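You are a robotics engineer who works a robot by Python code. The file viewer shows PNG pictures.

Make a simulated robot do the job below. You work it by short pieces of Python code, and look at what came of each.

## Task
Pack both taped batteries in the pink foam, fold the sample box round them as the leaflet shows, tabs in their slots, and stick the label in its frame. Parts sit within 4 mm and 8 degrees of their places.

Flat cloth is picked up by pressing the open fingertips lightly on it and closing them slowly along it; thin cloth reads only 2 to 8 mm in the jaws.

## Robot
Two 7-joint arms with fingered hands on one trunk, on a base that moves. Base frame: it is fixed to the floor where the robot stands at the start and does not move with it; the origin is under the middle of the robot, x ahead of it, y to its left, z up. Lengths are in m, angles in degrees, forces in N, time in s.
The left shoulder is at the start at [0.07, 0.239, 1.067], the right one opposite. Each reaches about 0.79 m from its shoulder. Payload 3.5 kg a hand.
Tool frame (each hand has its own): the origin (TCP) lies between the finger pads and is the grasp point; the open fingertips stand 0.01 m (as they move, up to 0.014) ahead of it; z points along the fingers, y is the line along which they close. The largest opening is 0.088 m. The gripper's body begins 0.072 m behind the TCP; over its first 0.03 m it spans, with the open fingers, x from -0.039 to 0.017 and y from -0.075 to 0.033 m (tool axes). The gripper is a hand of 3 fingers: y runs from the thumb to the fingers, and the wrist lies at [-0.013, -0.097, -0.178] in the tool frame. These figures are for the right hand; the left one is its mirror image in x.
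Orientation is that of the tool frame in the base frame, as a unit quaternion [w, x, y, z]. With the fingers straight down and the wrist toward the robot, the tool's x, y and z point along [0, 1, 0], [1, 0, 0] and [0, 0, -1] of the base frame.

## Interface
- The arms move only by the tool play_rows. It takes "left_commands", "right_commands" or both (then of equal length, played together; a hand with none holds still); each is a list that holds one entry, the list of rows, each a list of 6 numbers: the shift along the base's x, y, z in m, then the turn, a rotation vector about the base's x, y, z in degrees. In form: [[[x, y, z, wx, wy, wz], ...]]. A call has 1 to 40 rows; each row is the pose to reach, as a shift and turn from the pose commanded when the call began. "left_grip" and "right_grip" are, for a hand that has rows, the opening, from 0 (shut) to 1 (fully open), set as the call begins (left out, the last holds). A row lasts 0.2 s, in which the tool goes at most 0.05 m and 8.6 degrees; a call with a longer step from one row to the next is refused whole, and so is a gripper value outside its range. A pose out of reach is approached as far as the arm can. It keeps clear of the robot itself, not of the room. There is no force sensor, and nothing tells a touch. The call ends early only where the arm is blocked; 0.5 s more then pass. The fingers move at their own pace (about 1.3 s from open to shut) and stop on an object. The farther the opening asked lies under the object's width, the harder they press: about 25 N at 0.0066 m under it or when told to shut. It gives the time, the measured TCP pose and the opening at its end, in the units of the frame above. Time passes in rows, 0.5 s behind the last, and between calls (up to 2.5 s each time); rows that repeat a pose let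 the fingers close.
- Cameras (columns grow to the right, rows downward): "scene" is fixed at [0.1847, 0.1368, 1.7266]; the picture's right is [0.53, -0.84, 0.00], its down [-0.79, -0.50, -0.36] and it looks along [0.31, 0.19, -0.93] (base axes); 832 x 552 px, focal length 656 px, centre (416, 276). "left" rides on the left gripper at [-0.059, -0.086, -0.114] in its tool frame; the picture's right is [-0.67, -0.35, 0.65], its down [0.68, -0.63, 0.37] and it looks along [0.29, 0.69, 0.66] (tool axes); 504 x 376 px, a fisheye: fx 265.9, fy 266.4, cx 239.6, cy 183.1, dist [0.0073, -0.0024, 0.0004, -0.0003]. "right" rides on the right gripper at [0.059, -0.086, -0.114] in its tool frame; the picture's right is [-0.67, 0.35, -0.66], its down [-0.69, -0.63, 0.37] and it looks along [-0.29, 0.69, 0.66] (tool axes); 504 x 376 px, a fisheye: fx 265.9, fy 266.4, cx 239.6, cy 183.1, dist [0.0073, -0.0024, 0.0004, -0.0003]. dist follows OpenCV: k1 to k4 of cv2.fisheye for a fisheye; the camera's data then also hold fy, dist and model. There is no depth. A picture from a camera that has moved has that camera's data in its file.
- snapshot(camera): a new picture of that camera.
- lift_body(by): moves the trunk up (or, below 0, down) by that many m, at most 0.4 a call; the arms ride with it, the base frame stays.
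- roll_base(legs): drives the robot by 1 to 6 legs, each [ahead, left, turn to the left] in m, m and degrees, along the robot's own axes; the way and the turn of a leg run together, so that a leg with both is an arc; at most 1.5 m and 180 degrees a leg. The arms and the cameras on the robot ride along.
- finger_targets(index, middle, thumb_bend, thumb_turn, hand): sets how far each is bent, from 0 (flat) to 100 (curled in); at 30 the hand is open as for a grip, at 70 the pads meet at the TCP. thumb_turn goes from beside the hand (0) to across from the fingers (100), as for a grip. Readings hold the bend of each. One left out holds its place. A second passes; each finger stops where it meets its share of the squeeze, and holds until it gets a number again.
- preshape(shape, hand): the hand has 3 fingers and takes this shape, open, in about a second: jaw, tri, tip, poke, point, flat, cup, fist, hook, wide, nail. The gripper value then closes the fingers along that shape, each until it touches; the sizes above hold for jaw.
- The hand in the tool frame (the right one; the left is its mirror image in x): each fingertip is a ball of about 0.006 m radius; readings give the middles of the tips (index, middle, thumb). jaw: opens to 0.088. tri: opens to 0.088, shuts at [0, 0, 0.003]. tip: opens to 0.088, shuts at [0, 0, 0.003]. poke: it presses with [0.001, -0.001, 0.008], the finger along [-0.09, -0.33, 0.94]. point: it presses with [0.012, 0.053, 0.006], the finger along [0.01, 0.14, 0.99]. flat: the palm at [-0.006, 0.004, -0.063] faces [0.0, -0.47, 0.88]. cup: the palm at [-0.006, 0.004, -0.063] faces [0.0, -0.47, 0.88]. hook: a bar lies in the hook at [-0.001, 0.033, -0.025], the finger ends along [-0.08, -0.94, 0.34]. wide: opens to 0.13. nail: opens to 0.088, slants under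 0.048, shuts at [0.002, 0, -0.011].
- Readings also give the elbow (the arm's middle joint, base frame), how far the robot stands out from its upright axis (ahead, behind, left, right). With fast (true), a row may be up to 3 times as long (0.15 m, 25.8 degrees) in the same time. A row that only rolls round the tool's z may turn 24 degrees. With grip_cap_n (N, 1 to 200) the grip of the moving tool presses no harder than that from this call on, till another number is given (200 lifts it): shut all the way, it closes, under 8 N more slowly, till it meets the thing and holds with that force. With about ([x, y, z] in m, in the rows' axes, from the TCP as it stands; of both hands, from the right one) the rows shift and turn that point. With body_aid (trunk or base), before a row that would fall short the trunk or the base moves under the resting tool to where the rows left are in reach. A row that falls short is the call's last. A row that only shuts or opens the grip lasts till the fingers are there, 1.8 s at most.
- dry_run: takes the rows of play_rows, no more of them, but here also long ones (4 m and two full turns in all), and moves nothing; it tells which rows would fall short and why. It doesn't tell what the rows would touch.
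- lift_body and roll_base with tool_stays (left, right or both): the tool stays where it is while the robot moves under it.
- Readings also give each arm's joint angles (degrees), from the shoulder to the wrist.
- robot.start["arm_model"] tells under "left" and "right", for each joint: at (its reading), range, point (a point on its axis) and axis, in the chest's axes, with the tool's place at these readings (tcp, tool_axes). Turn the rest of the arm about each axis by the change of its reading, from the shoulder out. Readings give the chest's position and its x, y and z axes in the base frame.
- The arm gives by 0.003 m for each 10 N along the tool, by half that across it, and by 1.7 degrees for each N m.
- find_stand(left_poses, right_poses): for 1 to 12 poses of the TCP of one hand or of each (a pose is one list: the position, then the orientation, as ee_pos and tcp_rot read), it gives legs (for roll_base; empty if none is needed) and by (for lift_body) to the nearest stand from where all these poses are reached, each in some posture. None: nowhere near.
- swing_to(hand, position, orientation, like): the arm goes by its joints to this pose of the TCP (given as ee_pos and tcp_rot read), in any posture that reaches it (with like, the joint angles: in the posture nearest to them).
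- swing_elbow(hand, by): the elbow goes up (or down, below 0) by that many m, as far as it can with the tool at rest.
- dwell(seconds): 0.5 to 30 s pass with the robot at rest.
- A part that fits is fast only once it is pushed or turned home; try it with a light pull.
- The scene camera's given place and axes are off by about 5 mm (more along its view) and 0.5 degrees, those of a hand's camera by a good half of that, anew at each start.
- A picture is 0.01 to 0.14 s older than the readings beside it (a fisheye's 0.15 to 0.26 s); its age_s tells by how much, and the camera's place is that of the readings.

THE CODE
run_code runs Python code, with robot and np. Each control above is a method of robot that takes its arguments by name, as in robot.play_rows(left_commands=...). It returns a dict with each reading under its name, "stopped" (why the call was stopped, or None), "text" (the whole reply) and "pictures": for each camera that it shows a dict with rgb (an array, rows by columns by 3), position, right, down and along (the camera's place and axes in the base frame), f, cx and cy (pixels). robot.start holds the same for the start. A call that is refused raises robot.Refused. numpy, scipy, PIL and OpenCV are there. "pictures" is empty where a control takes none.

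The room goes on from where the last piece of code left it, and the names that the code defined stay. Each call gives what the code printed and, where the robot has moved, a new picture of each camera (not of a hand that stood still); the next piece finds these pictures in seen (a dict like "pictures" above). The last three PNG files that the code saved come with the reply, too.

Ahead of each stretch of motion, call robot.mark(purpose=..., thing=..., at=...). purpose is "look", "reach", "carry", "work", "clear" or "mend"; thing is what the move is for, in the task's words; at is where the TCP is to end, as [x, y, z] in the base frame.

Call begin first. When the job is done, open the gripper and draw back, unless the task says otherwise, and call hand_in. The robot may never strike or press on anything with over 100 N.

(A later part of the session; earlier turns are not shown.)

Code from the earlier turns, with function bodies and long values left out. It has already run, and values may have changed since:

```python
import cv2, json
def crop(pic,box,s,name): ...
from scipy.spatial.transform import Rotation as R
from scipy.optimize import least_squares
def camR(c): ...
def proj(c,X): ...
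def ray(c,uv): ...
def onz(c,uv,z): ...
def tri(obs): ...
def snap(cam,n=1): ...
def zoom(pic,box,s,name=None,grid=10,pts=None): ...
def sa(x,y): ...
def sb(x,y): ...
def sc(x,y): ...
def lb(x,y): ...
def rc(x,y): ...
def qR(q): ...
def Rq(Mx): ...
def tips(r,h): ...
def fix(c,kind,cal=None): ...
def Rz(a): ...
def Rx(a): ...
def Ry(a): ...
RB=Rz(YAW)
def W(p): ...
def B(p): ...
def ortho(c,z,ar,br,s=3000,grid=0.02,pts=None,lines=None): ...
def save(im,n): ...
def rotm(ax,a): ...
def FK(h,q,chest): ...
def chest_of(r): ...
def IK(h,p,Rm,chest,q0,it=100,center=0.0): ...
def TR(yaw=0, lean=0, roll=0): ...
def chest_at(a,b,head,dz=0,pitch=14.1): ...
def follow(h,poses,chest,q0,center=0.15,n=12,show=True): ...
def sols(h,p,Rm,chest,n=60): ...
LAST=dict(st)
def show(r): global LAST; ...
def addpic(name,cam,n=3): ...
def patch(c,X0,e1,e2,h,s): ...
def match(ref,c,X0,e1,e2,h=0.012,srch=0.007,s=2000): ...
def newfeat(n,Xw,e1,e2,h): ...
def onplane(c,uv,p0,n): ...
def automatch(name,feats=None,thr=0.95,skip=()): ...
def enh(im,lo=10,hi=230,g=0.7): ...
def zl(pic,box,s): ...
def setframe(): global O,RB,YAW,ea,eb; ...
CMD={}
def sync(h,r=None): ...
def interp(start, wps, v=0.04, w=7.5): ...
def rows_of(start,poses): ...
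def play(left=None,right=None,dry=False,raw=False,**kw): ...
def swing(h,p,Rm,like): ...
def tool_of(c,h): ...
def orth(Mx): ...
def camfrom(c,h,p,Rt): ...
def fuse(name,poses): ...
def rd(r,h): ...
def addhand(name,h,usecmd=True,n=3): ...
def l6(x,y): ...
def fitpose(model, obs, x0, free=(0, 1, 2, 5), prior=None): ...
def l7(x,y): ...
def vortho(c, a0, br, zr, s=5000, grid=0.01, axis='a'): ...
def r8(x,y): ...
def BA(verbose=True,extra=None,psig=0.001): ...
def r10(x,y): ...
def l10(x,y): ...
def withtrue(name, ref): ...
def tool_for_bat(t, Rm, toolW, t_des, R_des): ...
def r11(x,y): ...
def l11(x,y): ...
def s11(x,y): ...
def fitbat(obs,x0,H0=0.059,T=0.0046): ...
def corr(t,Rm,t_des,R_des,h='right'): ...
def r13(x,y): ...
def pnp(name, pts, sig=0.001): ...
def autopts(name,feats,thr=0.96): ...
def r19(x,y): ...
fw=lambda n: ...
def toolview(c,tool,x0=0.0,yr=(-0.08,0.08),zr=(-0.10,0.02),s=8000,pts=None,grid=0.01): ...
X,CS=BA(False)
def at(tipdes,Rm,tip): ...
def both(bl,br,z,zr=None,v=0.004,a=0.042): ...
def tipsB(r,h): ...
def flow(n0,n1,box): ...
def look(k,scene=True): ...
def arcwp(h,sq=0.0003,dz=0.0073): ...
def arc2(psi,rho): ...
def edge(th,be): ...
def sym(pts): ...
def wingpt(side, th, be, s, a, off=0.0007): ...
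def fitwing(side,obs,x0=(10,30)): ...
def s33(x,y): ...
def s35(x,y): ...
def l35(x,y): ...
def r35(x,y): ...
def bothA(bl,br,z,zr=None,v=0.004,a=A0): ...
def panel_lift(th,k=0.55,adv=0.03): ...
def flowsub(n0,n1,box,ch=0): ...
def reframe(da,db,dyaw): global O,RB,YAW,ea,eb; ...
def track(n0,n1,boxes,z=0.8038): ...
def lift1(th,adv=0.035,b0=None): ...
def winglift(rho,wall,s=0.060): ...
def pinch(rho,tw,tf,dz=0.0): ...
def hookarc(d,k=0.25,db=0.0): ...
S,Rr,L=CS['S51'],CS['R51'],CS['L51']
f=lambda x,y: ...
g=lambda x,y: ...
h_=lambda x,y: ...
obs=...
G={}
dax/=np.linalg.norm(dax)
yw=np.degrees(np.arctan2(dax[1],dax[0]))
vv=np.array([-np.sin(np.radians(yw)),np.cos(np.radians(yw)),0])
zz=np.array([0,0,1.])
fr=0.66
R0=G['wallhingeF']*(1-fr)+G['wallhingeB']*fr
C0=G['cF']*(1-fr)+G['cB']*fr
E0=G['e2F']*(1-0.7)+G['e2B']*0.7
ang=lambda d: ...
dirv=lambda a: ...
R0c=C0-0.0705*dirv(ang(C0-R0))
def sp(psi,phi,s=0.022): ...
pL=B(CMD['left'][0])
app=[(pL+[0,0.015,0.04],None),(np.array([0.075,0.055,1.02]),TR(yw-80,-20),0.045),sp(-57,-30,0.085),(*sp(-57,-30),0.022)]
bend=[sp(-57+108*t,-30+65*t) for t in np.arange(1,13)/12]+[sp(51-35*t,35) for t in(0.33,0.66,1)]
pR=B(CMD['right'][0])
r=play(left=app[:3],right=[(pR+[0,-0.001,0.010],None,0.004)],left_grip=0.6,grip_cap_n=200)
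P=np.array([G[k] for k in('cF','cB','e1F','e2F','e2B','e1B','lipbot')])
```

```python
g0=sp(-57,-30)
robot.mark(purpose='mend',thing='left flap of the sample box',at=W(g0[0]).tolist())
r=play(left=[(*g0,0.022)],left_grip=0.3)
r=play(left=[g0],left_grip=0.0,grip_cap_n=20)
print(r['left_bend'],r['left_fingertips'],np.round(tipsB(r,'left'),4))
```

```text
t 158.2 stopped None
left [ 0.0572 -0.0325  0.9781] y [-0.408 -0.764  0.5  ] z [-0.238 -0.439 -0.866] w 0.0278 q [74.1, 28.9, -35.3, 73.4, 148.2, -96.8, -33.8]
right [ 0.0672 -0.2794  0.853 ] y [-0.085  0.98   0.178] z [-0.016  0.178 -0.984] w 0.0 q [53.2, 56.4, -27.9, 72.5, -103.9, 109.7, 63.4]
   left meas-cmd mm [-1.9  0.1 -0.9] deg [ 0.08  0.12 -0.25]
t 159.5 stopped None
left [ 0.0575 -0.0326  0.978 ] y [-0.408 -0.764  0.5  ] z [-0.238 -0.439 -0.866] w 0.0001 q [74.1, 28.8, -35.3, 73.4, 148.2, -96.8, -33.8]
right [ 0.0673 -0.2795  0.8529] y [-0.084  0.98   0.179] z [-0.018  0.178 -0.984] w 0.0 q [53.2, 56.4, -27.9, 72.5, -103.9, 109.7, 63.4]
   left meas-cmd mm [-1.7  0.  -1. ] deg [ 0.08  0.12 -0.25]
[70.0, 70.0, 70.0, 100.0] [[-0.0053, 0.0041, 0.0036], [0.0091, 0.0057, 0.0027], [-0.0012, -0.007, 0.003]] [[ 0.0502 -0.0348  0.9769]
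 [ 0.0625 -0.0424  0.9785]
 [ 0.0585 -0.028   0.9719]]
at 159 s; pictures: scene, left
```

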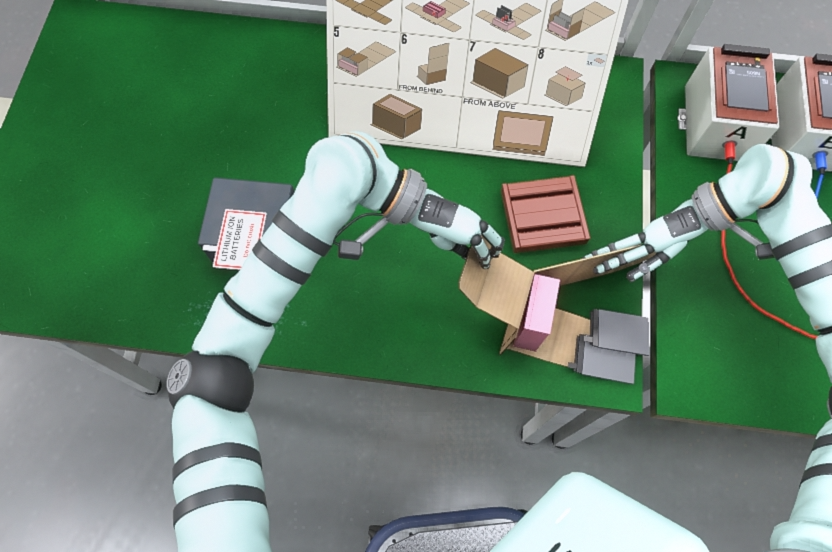

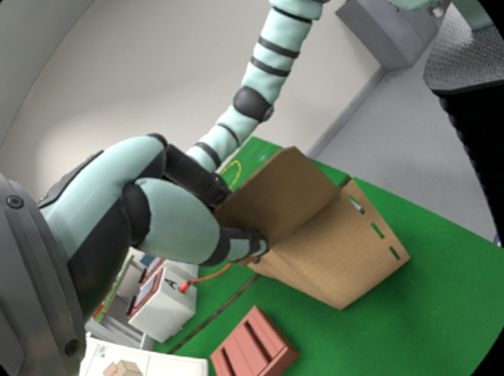

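```python
def sp2(psi,beta,lean): return (R0c+0.0705*dirv(psi)+0.022*dirv(psi+beta),TR(yw-90,lean))
bend=[sp2(-57+112*t,27-7*t,-30+78*t) for t in np.arange(1,13)/12]+[sp2(55-36*t,20+3*t,48-16*t) for t in(0.33,0.66,1)]
d=play(left=bend,dry=True)
if 'every row' in d['text']:
    robot.mark(purpose='mend',thing='left wall of the sample box (bent backwards)',at=W(bend[-1][0]).tolist())
    r=play(left=bend)
    print(r['left_bend'],r['left_fingertips'],np.round(tipsB(r,'left'),4))
    addhand('L53','left');addpic('S53','scene');addhand('R53','right',usecmd=False)
    save(cv2.resize(CS['R53']['rgb'],None,fx=2.5,fy=2.5,interpolation=cv2.INTER_CUBIC),'a.png')
```

```text
15 rows left hand would fall short: row 11, 12, 13 (row 11: the arm would meet the robot's body; short by 0.005 m and 2.0 degrees; another posture of the arm reaches the last pose; with body_aid the robot looks for a place from which the rows are in reach)
left fingertips at the last pose, as now bent (base frame): [[0.515, 0.122, 1.0], [0.528, 0.125, 0.999], [0.518, 0.13, 1.006]]
at 160 s; pictures: scene
```

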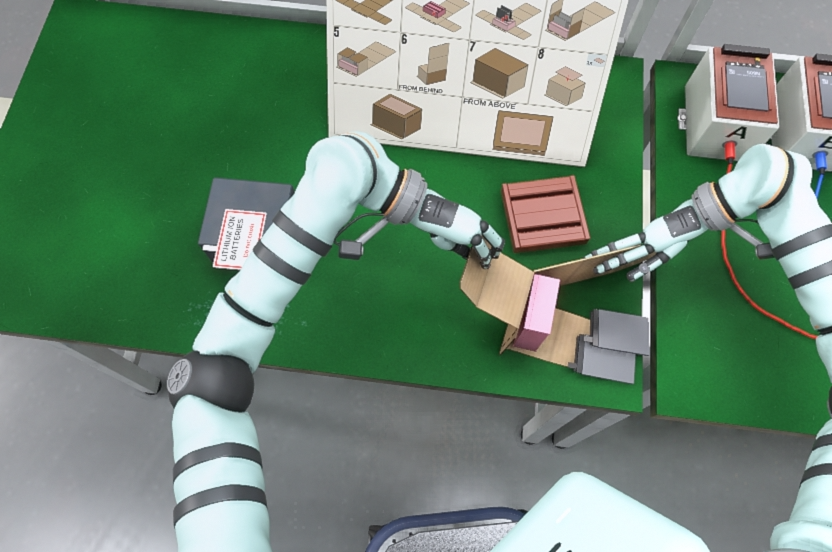

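```python
bend=[sp2(-57+109*t,27-15*t**2,-30+65*t) for t in np.arange(1,13)/12]+[sp2(52-34*t,12+10*t,35-7*t) for t in(0.33,0.66,1)]
d=play(left=bend,dry=True)
if 'every row' in d['text']:
    robot.mark(purpose='mend',thing='left wall of the sample box (bent backwards)',at=W(bend[-1][0]).tolist())
    r=play(left=bend)
    print(r['left_bend'],r['left_fingertips'],np.round(tipsB(r,'left'),4))
    addhand('L53','left');addpic('S53','scene');addhand('R53','right',usecmd=False)
    save(cv2.resize(CS['R53']['rgb'],None,fx=2.5,fy=2.5,interpolation=cv2.INTER_CUBIC),'a.png')
```

```text
15 rows every row is in reach
left fingertips at the last pose, as now bent (base frame): [[0.514, 0.123, 1.001], [0.528, 0.126, 1.001], [0.517, 0.132, 1.006]]
t 163.4 stopped None
left [ 0.0101 -0.128   1.0051] y [-0.411 -0.779 -0.473] z [ 0.221  0.418 -0.881] w 0.0001 q [112.6, 10.7, -65.7, 62.6, 136.6, -112.6, -0.1]
right [ 0.0671 -0.28    0.8529] y [-0.084  0.98   0.179] z [-0.018  0.178 -0.984] w 0.0 q [53.2, 56.4, -28.0, 72.4, -104.0, 109.7, 63.4]
   left meas-cmd mm [ 0.6 -1.8 -0.3] deg [ 0.2  -0.13  0.09]
[70.0, 71.0, 71.0, 100.0] [[-0.0052, 0.0042, 0.0028], [0.0088, 0.0045, 0.003], [-0.0012, -0.0046, 0.0015]] [[ 0.0044 -0.1277  1.0006]
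 [ 0.0167 -0.1344  1.0003]
 [ 0.0112 -0.1232  1.006 ]]
L53 tool [ 0.0102 -0.1275  1.0057] dev mm [[0.9, -0.7, 0.8], [-0.1, -0.5, -0.6], [-0.8, 1.2, -0.2]] [[0.02, -0.04, -0.05], [0.09, -0.05, 0.07], [-0.11, 0.08, -0.02]]
R53 tool [ 0.0675 -0.2805  0.8534] dev mm [[0.3, -0.5, 0.5], [-0.3, 0.5, -0.5]] [[0.14, -0.0, 0.05], [-0.14, 0.0, -0.05]]
at 163 s; pictures: scene, left, a.png
```

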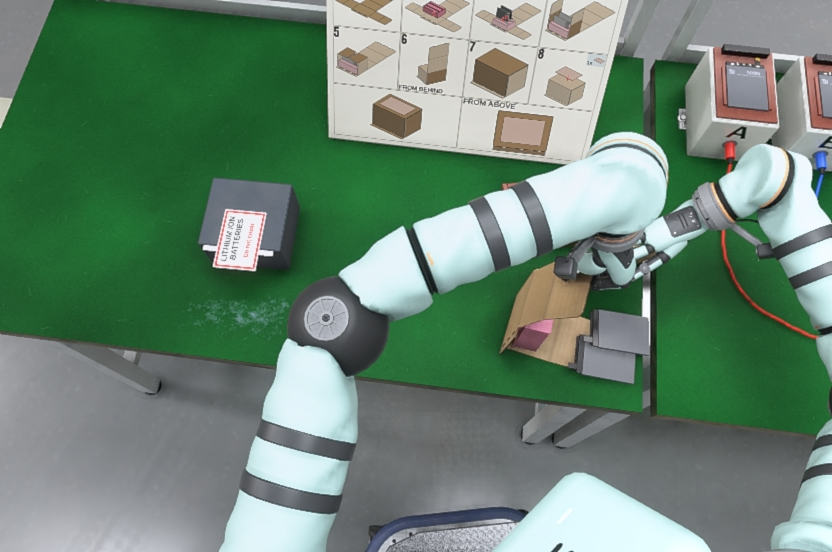

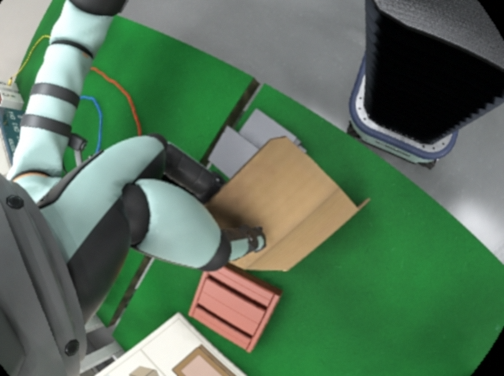

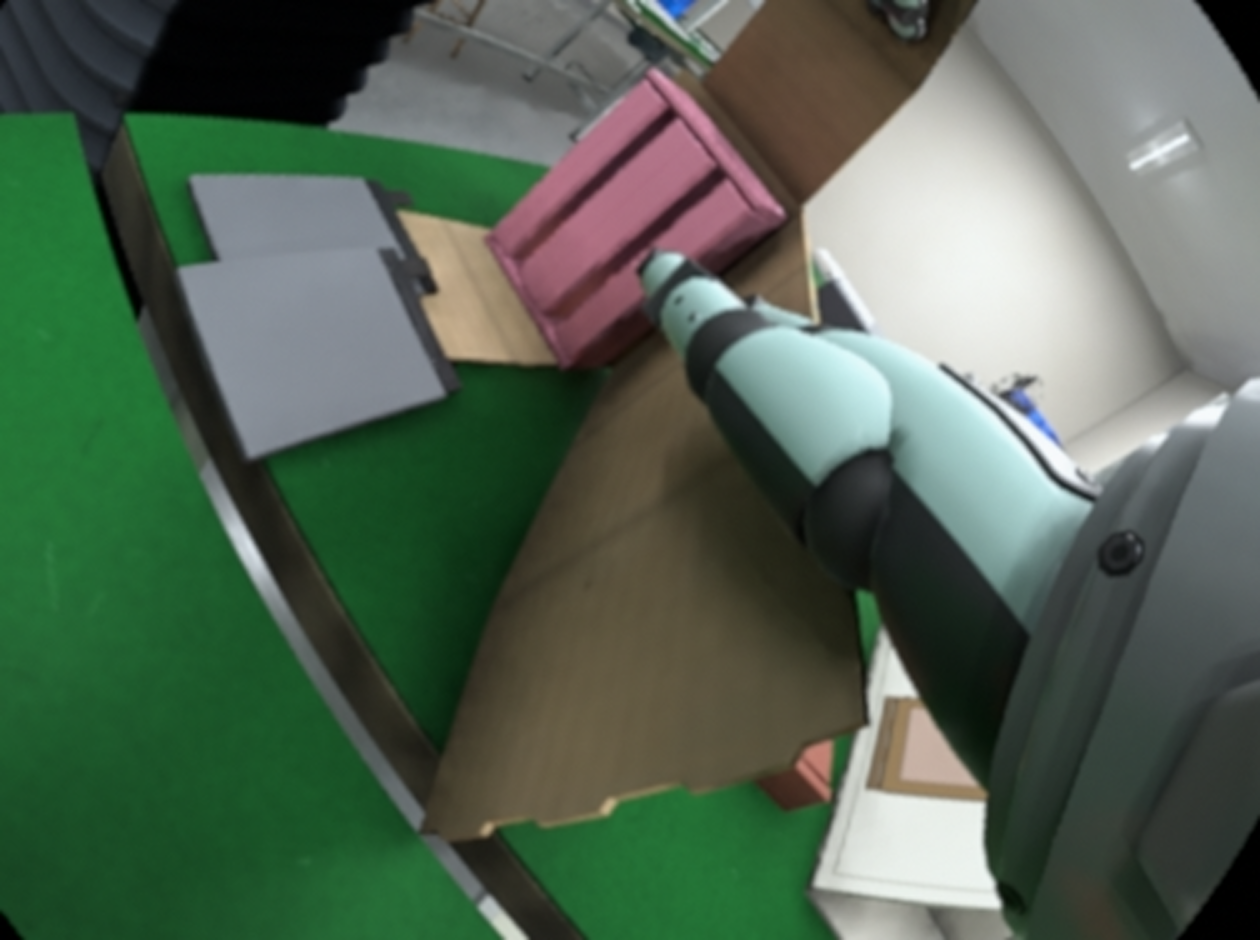

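```python
pR=B(CMD['right'][0])
wr=[(pR+[0,0,0.009],None,0.005),(pR+[0.012,0.002,0.022],None,0.01),(pR+[0.035,0.006,0.048],None,0.012),(pR+[0.035,-0.01,0.085],None,0.025)]
robot.mark(purpose='mend',thing='long panel of the sample box (let go of its edge)',at=W(wr[-1][0]).tolist())
r=play(right=wr)
addhand('L54','left');addpic('S54','scene');addhand('R54','right')
save(cv2.resize(CS['R54']['rgb'],None,fx=2.5,fy=2.5,interpolation=cv2.INTER_CUBIC),'a.png')
```

```text
t 166.4 stopped None
left [ 0.0114 -0.1282  1.0048] y [-0.412 -0.779 -0.473] z [ 0.22   0.419 -0.881] w 0.0001 q [112.6, 10.9, -65.7, 63.0, 136.6, -112.6, 0.1]
right [ 0.1048 -0.2891  0.9323] y [-0.088  0.98   0.177] z [-0.019  0.176 -0.984] w 0.0 q [67.9, 57.5, -33.3, 62.3, -104.3, 118.9, 60.1]
   right meas-cmd mm [ 1.2 -1.4 -0.1] deg [0.2  0.19 0.16]
L54 tool [ 0.0109 -0.1272  1.0052] dev mm [[1.0, -0.0, 0.1], [0.5, -1.0, -0.4], [-1.4, 1.0, 0.3]] [[0.11, -0.1, 0.01], [0.08, 0.03, 0.06], [-0.19, 0.07, -0.06]]
R54 tool [ 0.1041 -0.2883  0.9321] dev mm [[-0.3, 0.2, -0.6], [0.7, -0.8, 0.2], [-0.4, 0.6, 0.3]] [[0.19, 0.04, 0.01], [0.0, 0.07, 0.07], [-0.19, -0.11, -0.08]]
at 166 s; pictures: scene, right, a.png
```

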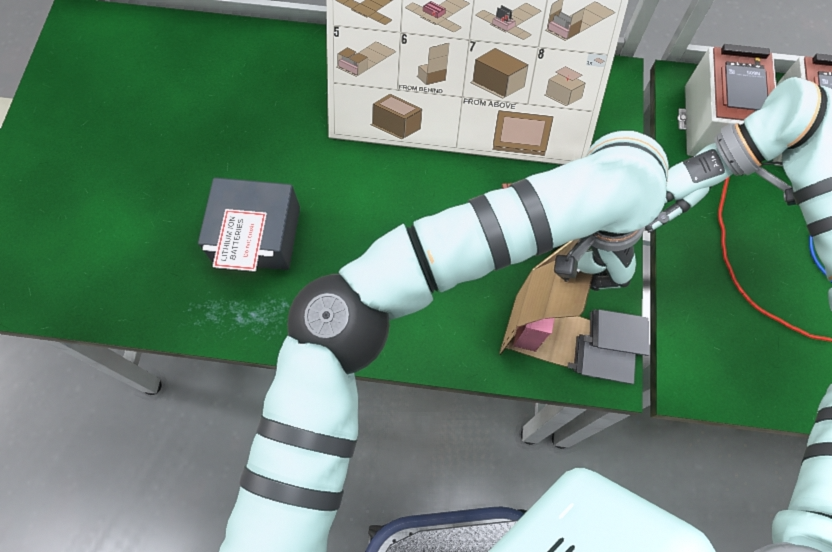

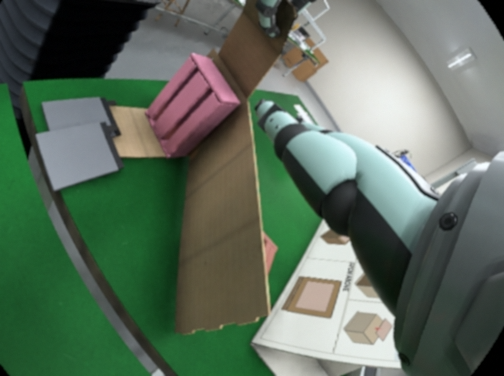

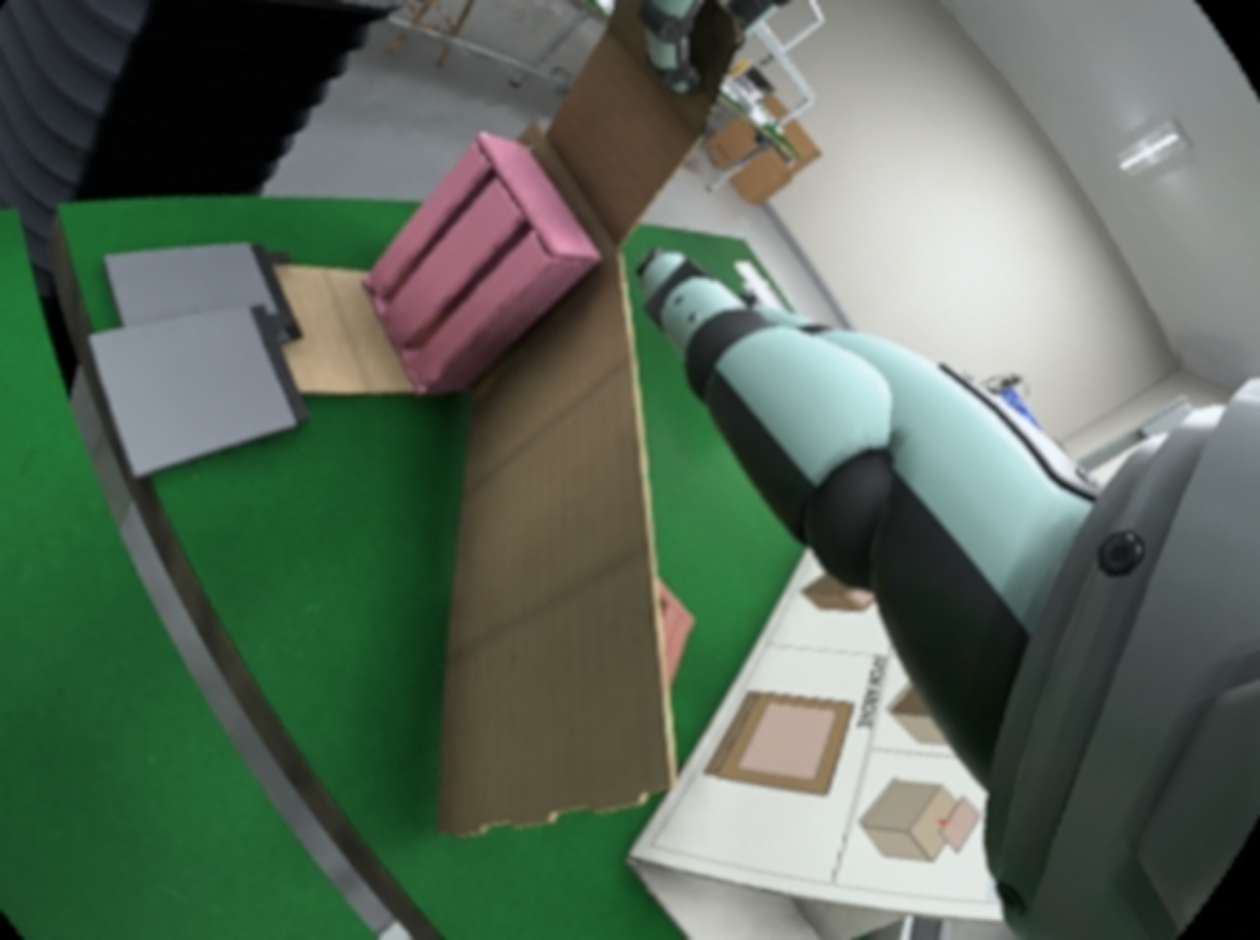

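```python
r=robot.preshape(shape='jaw',hand='right');show(r)
dh=np.array([np.cos(np.radians(yw)),np.sin(np.radians(yw)),0])
PIV=np.array([R0c[0],R0c[1],0.803])+0.007*vv
pL0=B(CMD['left'][0]);RL0=CMD['left'][1]
def tilt(d):
    Q=R.from_rotvec(-np.radians(d)*dh).as_matrix()
    return (PIV+Q@(pL0-PIV),RB@Q@RB.T@RL0)
print(tilt(31)[0],tilt(93)[0])
wl=[tilt(d) for d in(2,5,9,13,17,21,25,28,31)]
YF=-20;RF=TR(YF,0,70);uF=np.array([np.cos(np.radians(YF)),np.sin(np.radians(YF)),0]);vF=np.array([-uF[1],uF[0],0])
FC=np.array([0.0145,-0.1105,0.8585])
gF=FC-0.006*vF+[0,0,0.008]
preF=gF-0.065*(RB.T@RF)[:,2]
wr=[(np.array([0.04,-0.26,0.935]),TR(35,0,35),0.03),(preF,RF,0.03)]
d=play(left=wl,right=wr,dry=True);print(preF)
```

```text
t 167.3 stopped None
left [ 0.0114 -0.1282  1.0048] y [-0.412 -0.779 -0.473] z [ 0.22   0.419 -0.881] w 0.0001 q [112.6, 10.9, -65.7, 63.0, 136.6, -112.6, 0.1]
right [ 0.1048 -0.2892  0.9323] y [-0.088  0.98   0.178] z [-0.021  0.177 -0.984] w 0.0817 q [67.9, 57.5, -33.3, 62.2, -104.3, 118.9, 60.1]
[ 0.0612 -0.0287  0.9986] [0.1254 0.0922 0.8353]
18 rows every row is in reach
left fingertips at the last pose, as now bent (base frame): [[0.487, 0.228, 0.996], [0.501, 0.232, 0.996], [0.489, 0.238, 0.996]]
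right fingertips at the last pose, as now bent (base frame): [[0.585, 0.1, 0.892], [0.586, 0.098, 0.878], [0.497, 0.068, 0.895]]
[-0.0084 -0.1735  0.8887]
at 167 s; pictures: scene, right
```

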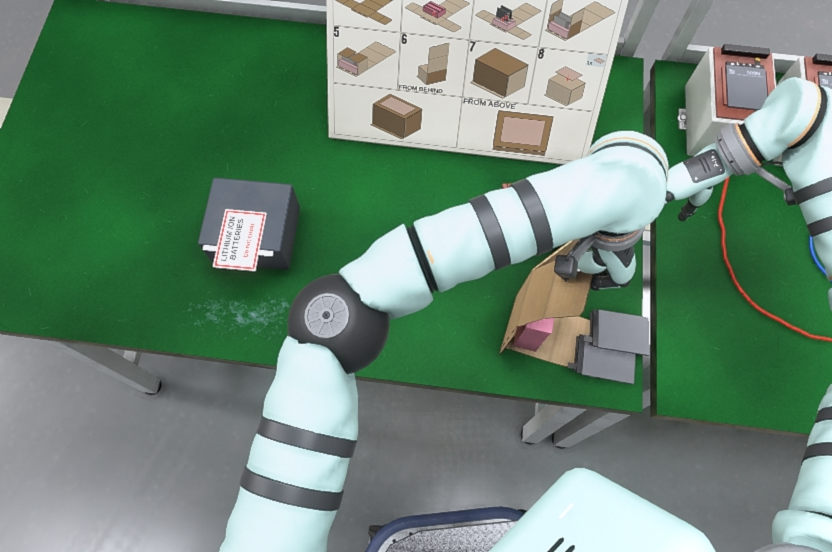

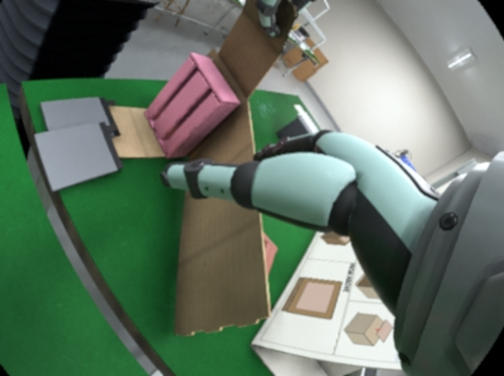

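```python
wl=[(pL0,RL0)]*3+wl
wr=[(np.array([0.06,-0.285,0.945]),TR(75,-5,8),0.025),(np.array([0.01,-0.25,0.93]),TR(35,0,35),0.03),(preF,RF,0.03)]
d=play(left=wl,right=wr,dry=True)
if 'every row' in d['text']:
    robot.mark(purpose='mend',thing='pink foam (take it out of the tipped box)',at=W(preF).tolist())
    r=play(left=wl,right=wr,right_grip=1.0,grip_cap_n=20)
    look(55)
    save(cv2.resize(CS['R55']['rgb'],None,fx=2.5,fy=2.5,interpolation=cv2.INTER_CUBIC),'a.png')
    save(zoom(CS['S55'],(440,170,700,430),4.5),'b.png')
```

```text
19 rows every row is in reach
left fingertips at the last pose, as now bent (base frame): [[0.487, 0.228, 0.996], [0.501, 0.232, 0.996], [0.489, 0.238, 0.996]]
right fingertips at the last pose, as now bent (base frame): [[0.582, 0.1, 0.892], [0.586, 0.097, 0.878], [0.49, 0.06, 0.887]]
t 173.8 stopped None
left [ 0.0603 -0.0291  0.999 ] y [-0.468 -0.882  0.05 ] z [-0.024 -0.044 -0.999] w 0.0001 q [89.5, 32.2, -47.6, 76.7, 141.2, -103.2, -18.6]
right [-0.0083 -0.1757  0.8866] y [ 0.939 -0.343  0.002] z [ 0.323  0.883 -0.34 ] w 0.0857 q [5.9, 64.8, -19.3, 132.9, 22.9, -23.2, 122.7]
   left meas-cmd mm [-0.9 -0.4  0.4] deg [ 0.11 -0.04  0.01]
   right meas-cmd mm [ 0.1 -2.1 -2.1] deg [ 0.1  -0.17 -0.05]
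L55 tool [ 0.061  -0.0292  0.9994] dev mm [[0.6, -0.5, 1.2], [-0.7, 0.1, -0.4], [0.2, 0.4, -0.8]] [[-0.06, -0.06, 0.05], [0.08, 0.01, -0.02], [-0.02, 0.05, -0.03]]
R55 tool [-0.0082 -0.1753  0.887 ] dev mm [[0.3, -1.4, -1.3], [-0.1, -0.4, -0.4], [-0.2, 1.8, 1.7]] [[0.0, -0.0, -0.17], [0.05, -0.08, 0.06], [-0.05, 0.09, 0.11]]
at 174 s; pictures: scene, right, left, a.png, b.png
```

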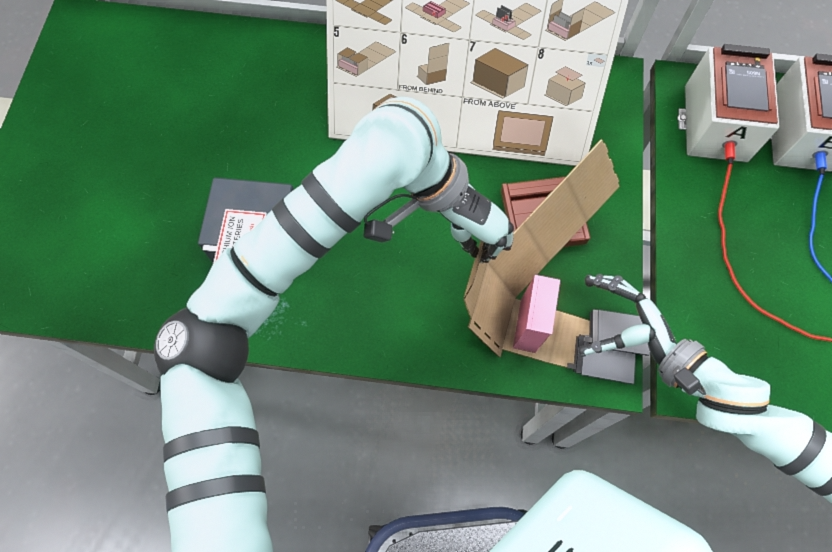

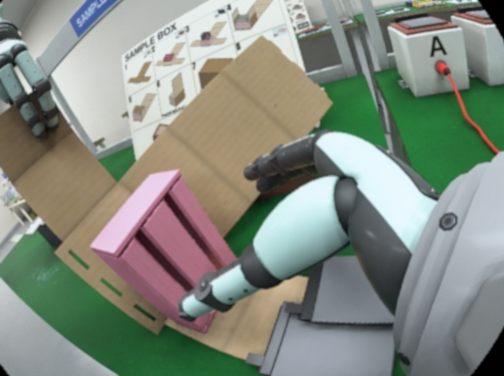

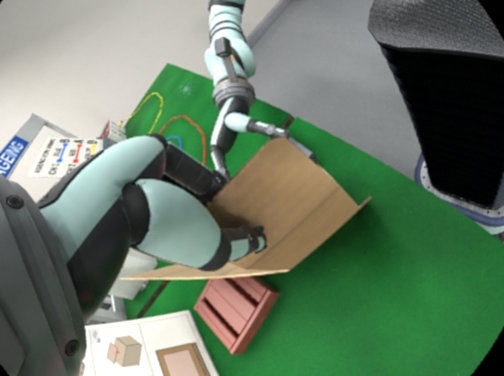

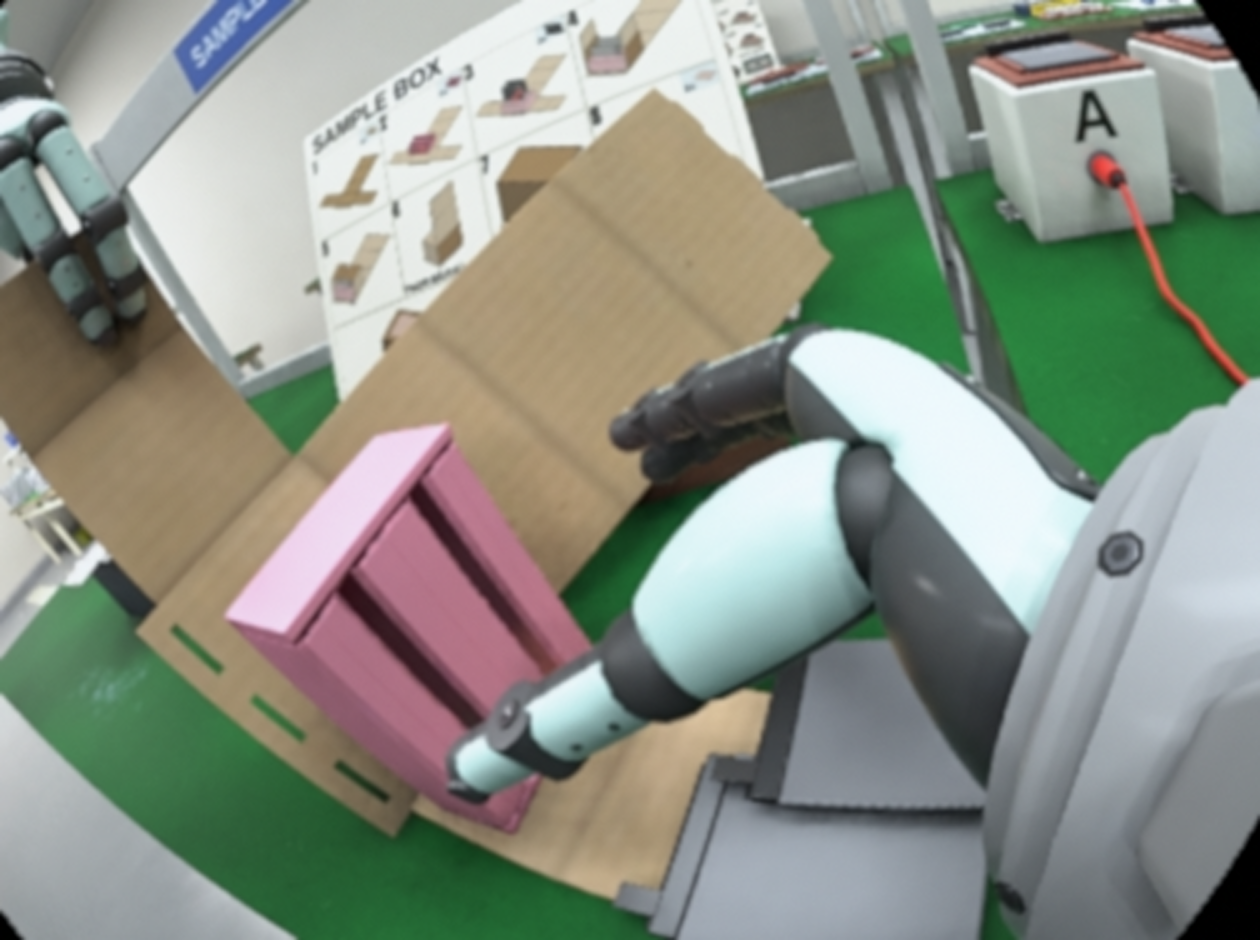

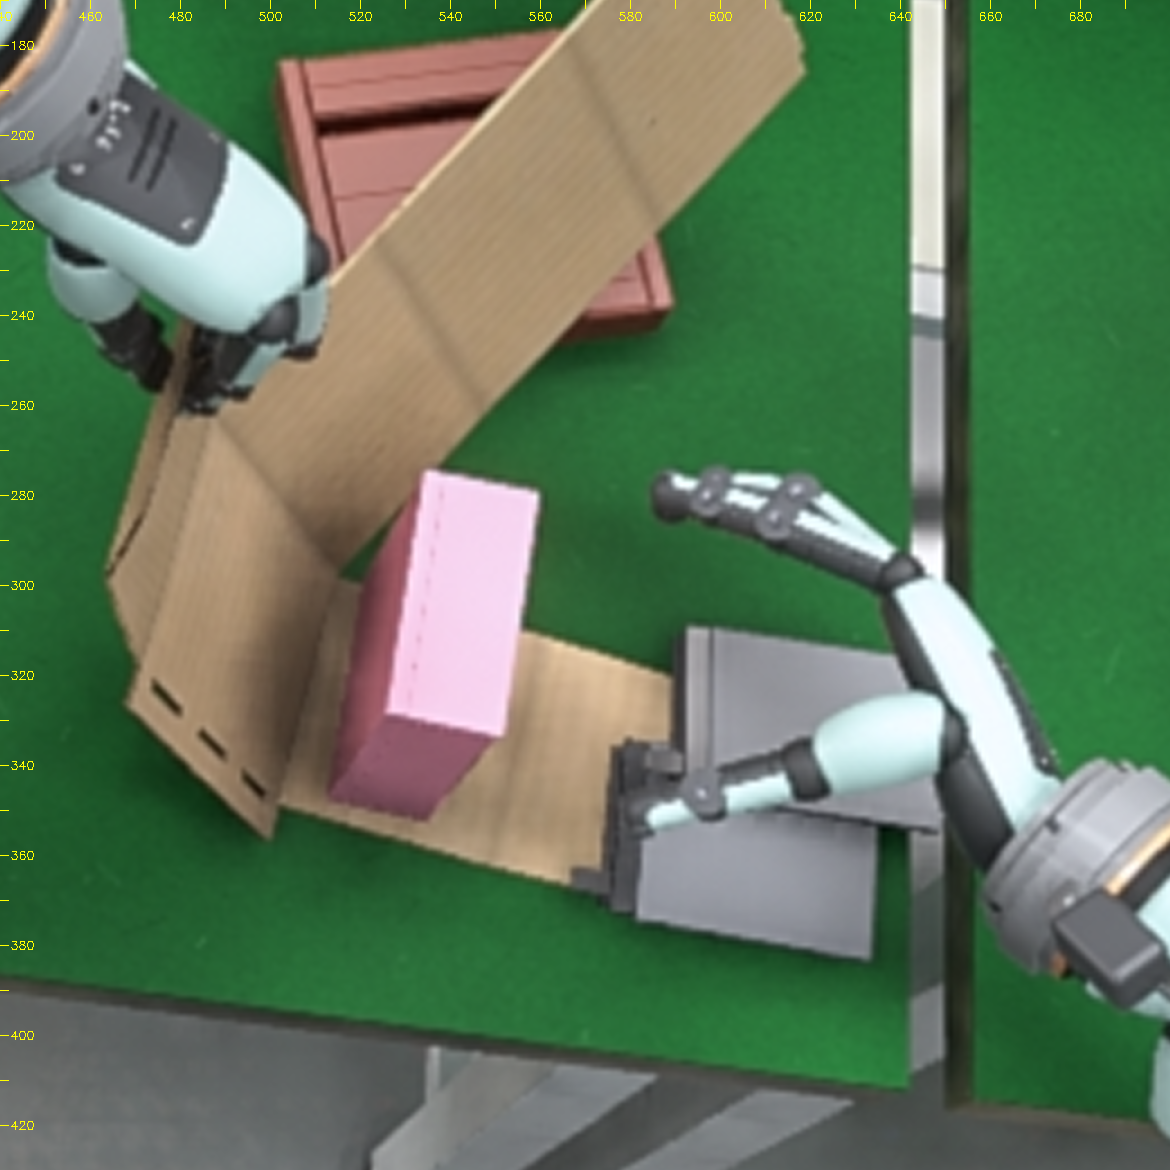

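```python
S,Rr=CS['S55'],CS['R55']
f=lambda x,y:(440+x/4.5,170+y/4.5); g=lambda x,y:((x+0.5)/2.5-0.5,(y+0.5)/2.5-0.5)
hw,ht,hl=0.0765/2,0.0345/2,0.055
cor={'TLB':(hw,ht,hl),'TRB':(hw,-ht,hl),'TRF':(-hw,-ht,hl),'TLF':(-hw,ht,hl),'BLF':(-hw,ht,-hl),'BRF':(-hw,-ht,-hl)}
ob=[(S,'TLB',f(424,469)),(S,'TRB',f(539,492)),(S,'TRF',f(501,737)),(S,'TLF',f(386,711)),(S,'BLF',f(331,797)),(S,'BRF',f(430,821)),
(Rr,'TRB',g(448,423)),(Rr,'TLB',g(378,434)),(Rr,'TLF',g(227,614)),(Rr,'TRF',g(292,641)),(Rr,'BRF',g(514,834))]
def fitrigid(ob,cor,x0):
    def res(x):
        Q=Rz(x[3])@Ry(x[4])@Rx(x[5]);return np.concatenate([proj(c,W(x[:3]+Q@np.array(cor[n])))-uv for c,n,uv in ob])
    s=least_squares(res,x0,x_scale=[.001]*3+[1]*3);print(np.round(s.x,4),np.round(s.fun,1));return s.x
xF=fitrigid(ob,cor,[*FC,-20,0,0])
print(LAST['right_fingertips'],LAST['right_bend'],LAST['right_width'])
```

```text
[  0.0118  -0.1127   0.858  -22.0327  -1.5828   1.6282] [ 0.5 -0.4  0.4 -0.2  0.7 -0.2  0.   0.  -1.7 -0.1 -0.3 -0.4  1.3  0.6 -0.5  0.4 -0.5  1.9 -1.2 -1.7  1.1 -0.3]
[[0.0048, 0.0487, 0.0015], [-0.0087, 0.0514, 0.0034], [0.0, -0.0507, 0.0003]] [31.0, 30.0, 30.0, 97.0] 0.0857
at 174 s; pictures: none, as the robot has not moved
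```

```python
YF=-22;RF=TR(YF,0,70);uF=np.array([np.cos(np.radians(YF)),np.sin(np.radians(YF)),0]);vF=np.array([-uF[1],uF[0],0])
FC=xF[:3].copy();gF=FC-0.005*vF+[0,0,0.006]+0.0005*uF
zF=(RB.T@RF)[:,2]
robot.mark(purpose='mend',thing='pink foam',at=W(gF).tolist())
r=play(right=[(gF-0.035*zF,RF,0.03),(gF-0.012*zF,RF,0.012),(gF,RF,0.006)])
r=play(right=[(gF,RF)],right_grip=0.0,grip_cap_n=11)
print(r['right_bend'],r['right_fingertips'],np.round(tipsB(r,'right'),4))
```

```text
t 175.7 stopped None
left [ 0.0604 -0.0289  0.999 ] y [-0.466 -0.883  0.05 ] z [-0.024 -0.044 -0.999] w 0.0001 q [89.5, 32.2, -47.6, 76.6, 141.2, -103.2, -18.6]
right [ 0.0094 -0.1196  0.8627] y [ 0.927 -0.375 -0.001] z [ 0.352  0.872 -0.339] w 0.0857 q [12.3, 49.0, -27.0, 130.2, 18.5, -35.2, 121.0]
   right meas-cmd mm [-1.  -2.1 -1.3] deg [ 0.18 -0.02 -0.02]
t 176.6 stopped None
left [ 0.0603 -0.0289  0.9991] y [-0.468 -0.882  0.05 ] z [-0.024 -0.044 -0.999] w 0.0001 q [89.6, 32.2, -47.6, 76.6, 141.2, -103.2, -18.6]
right [ 0.0094 -0.1196  0.8628] y [ 0.927 -0.375 -0.001] z [ 0.352  0.872 -0.339] w 0.0712 q [12.3, 48.9, -27.0, 130.2, 18.5, -35.2, 121.0]
   right meas-cmd mm [-1.  -2.1 -1.2] deg [ 0.18 -0.02 -0.02]
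[37.0, 38.0, 37.0, 98.0] [[0.0052, 0.0419, 0.0033], [-0.0092, 0.0415, 0.0029], [-0.0001, -0.046, 0.0016]] [[ 0.05   -0.1307  0.8665]
 [ 0.0477 -0.1355  0.8531]
 [-0.0327 -0.1009  0.8622]]
at 177 s; pictures: scene, right
```

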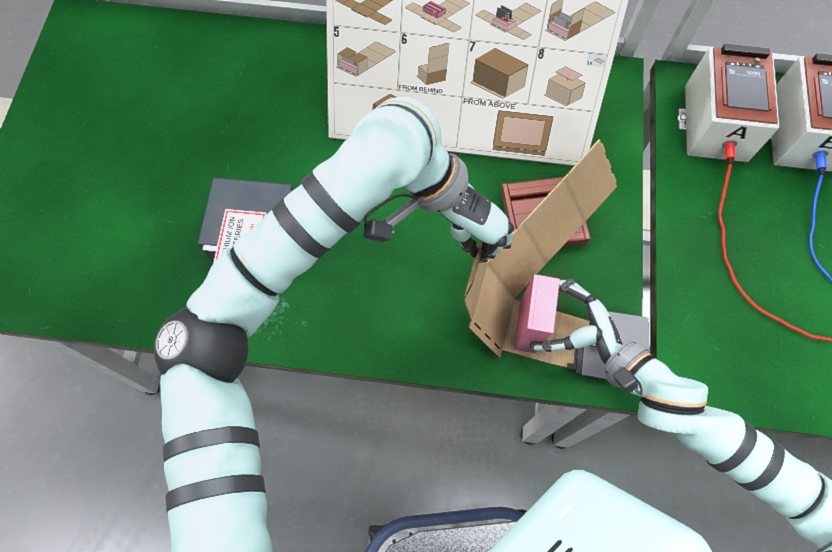

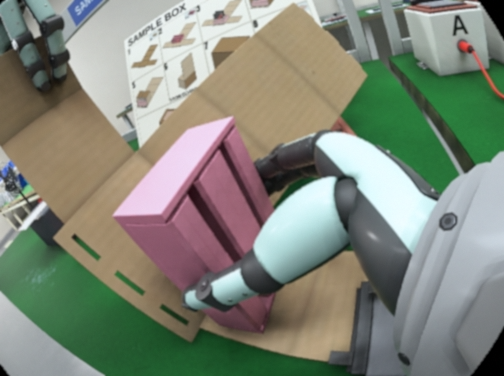

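```python
def lay(base,pull,yaw,lean,shift=(0,0),dz=0):
    t=np.radians(base);v=0.204*np.cos(t)-0.032*np.sin(t)+pull;z=0.803+0.204*np.sin(t)+0.032*np.cos(t)+dz
    u=(pL0-PIV)@dh
    p=PIV+u*dh+v*vv;p[2]=z;p[:2]+=shift
    return (p,TR(yaw-90,lean))
fin=np.array([-0.001,0.015,0])+Rz(-3)@np.array([0.055,0.1445,0.841])
print(lay(62,0,yw,-3)[0],lay(0,0.035,yw,-3)[0],fin)
sh=fin[:2]-lay(0,0.035,yw,-3)[0][:2]
wl=[(pL0*0+B(CMD['left'][0]),None)]*4+[lay(56,0.0,yw,-8),lay(49,0.004,yw,-14),lay(42,0.012,yw,-20),lay(36,0.022,yw,-25),lay(30,0.035,yw+1,-29),
 lay(25,0.035,yw+5,-32,sh*0.2),lay(20,0.035,yw+10,-35,sh*0.4),lay(15,0.035,yw+15,-37,sh*0.6),lay(10,0.035,yw+20,-39,sh*0.8),lay(6,0.035,yw+23,-40,sh*0.93,0.002),lay(3,0.035,-3,-40,sh,0.004),(fin,TR(-93,-40))]
wr=[(gF+[0,0,0.012]-0.002*vF,RF),(gF+[0,0,0.04]-0.012*vF,RF),(np.array([-0.005,-0.155,0.99]),TR(-20,0,45),0.03)]
d=play(left=wl,right=wr,dry=True)
if 'every row' in d['text']:
    robot.mark(purpose='mend',thing='sample box (lay it flat again) and pink foam',at=W(fin).tolist())
    r=play(left=wl,right=wr)
    for h in('left','right'): print(h,r[h+'_bend'],r[h+'_fingertips'])
    look(56)
    save(zoom(CS['S56'],(310,130,680,420),3.2),'b.png')
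```

```text
[ 0.0612 -0.0287  0.9981] [0.1416 0.1228 0.835 ] [0.0615 0.1564 0.841 ]
16 rows every row is in reach
left fingertips at the last pose, as now bent (base frame): [[0.367, 0.365, 0.841], [0.378, 0.374, 0.841], [0.366, 0.374, 0.836]]
right fingertips at the last pose, as now bent (base frame): [[0.565, 0.115, 0.99], [0.568, 0.106, 0.98], [0.485, 0.079, 0.987]]
t 180.9 stopped None
left [0.0607 0.1579 0.8419] y [-0.041 -0.765  0.643] z [-0.037 -0.642 -0.766] w 0.0001 q [33.0, 36.6, -7.3, 86.2, 141.2, -95.0, -45.7]
right [-0.0058 -0.1562  0.9896] y [ 0.937 -0.35  -0.002] z [ 0.248  0.666 -0.703] w 0.0708 q [31.9, 42.9, -0.3, 144.3, 81.0, -108.9, 119.5]
   left meas-cmd mm [-0.8  1.5  0.9] deg [-0.01  0.11 -0.2 ]
   right meas-cmd mm [-0.8 -1.2 -0.4] deg [ 0.33 -0.03 -0.48]
left [71.0, 71.0, 70.0, 100.0] [[-0.0051, 0.0022, 0.0029], [0.0099, 0.0038, 0.0024], [-0.0003, -0.0058, 0.002]]
right [39.0, 38.0, 37.0, 98.0] [[0.0056, 0.0415, 0.003], [-0.0099, 0.0409, 0.0034], [0.0007, -0.0424, 0.0034]]
L56 tool [0.0615 0.1569 0.8423] dev mm [[0.9, -0.5, 1.6], [-0.8, 1.0, -0.4], [-0.1, -0.5, -1.3]] [[-0.06, -0.09, -0.06], [0.02, 0.1, -0.07], [0.04, -0.01, 0.13]]
R56 tool [-0.0054 -0.1561  0.9898] dev mm [[-0.1, -1.0, -0.0], [-0.4, -0.1, -0.2], [0.4, 1.1, 0.2]] [[0.06, -0.12, -0.1], [0.14, 0.05, -0.19], [-0.19, 0.08, 0.29]]
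at 181 s; pictures: scene, right, left, b.png
```

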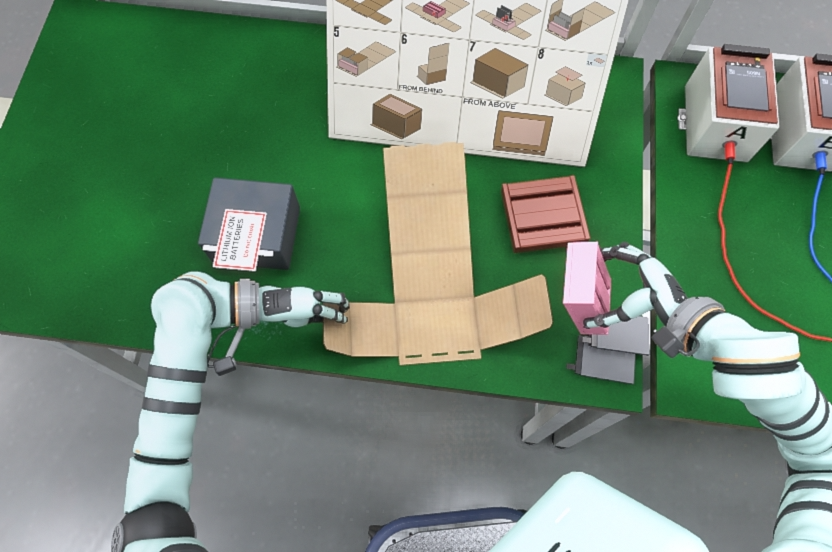

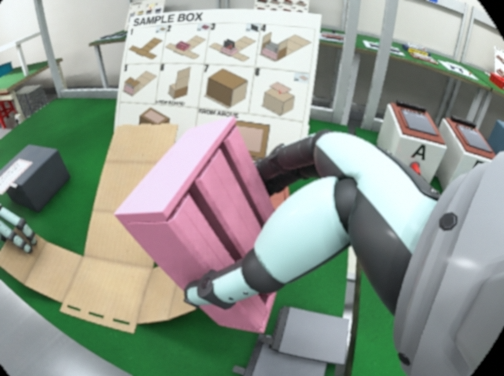

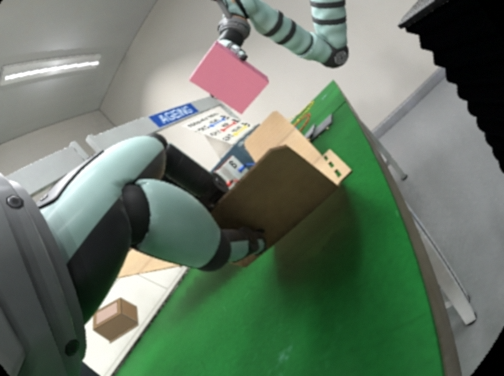

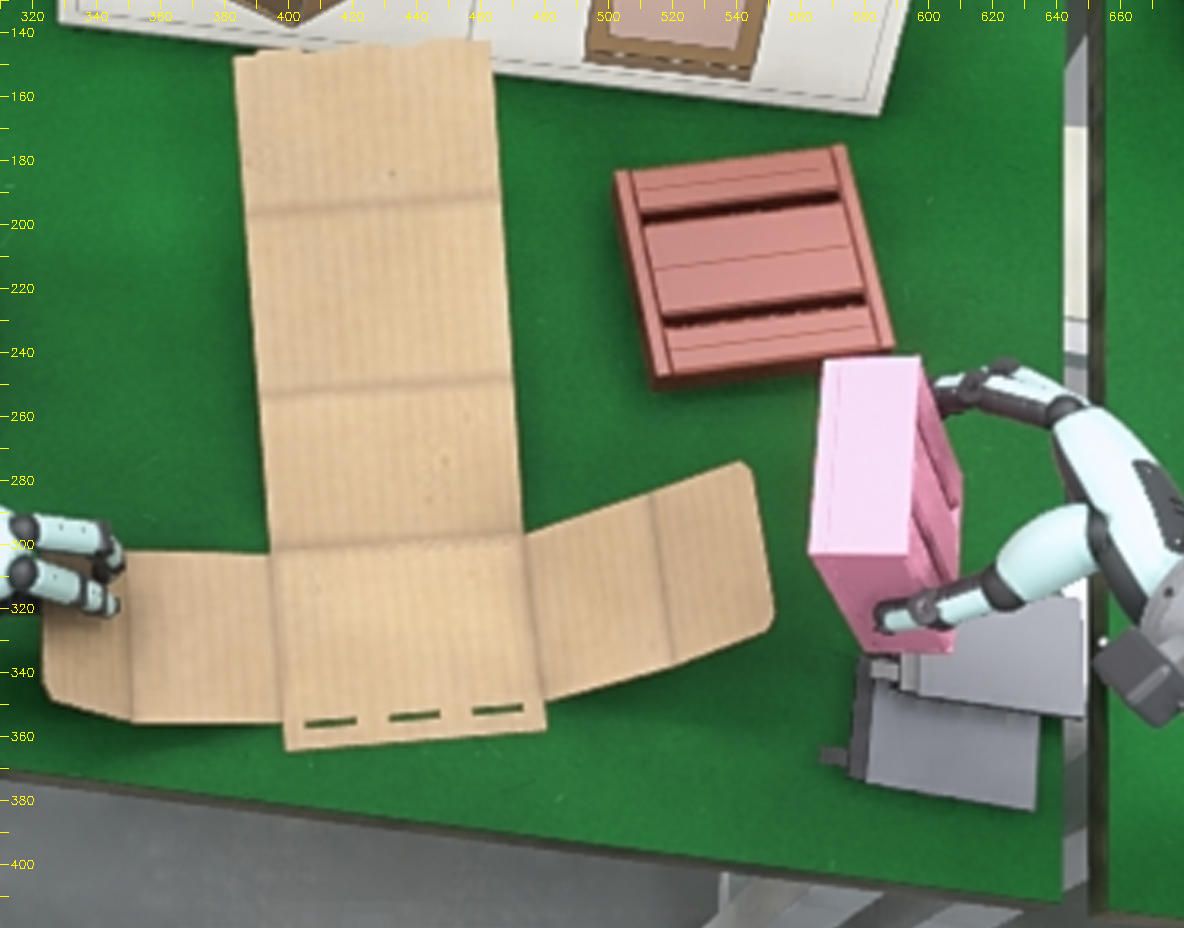

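```python
save(zoom(CS['R56'],(0,110,300,345),5),'a.png');save(zoom(CS['L56'],(170,20,370,280),5),'b.png')
```

```text
at 181 s; pictures: a.png, b.png
```

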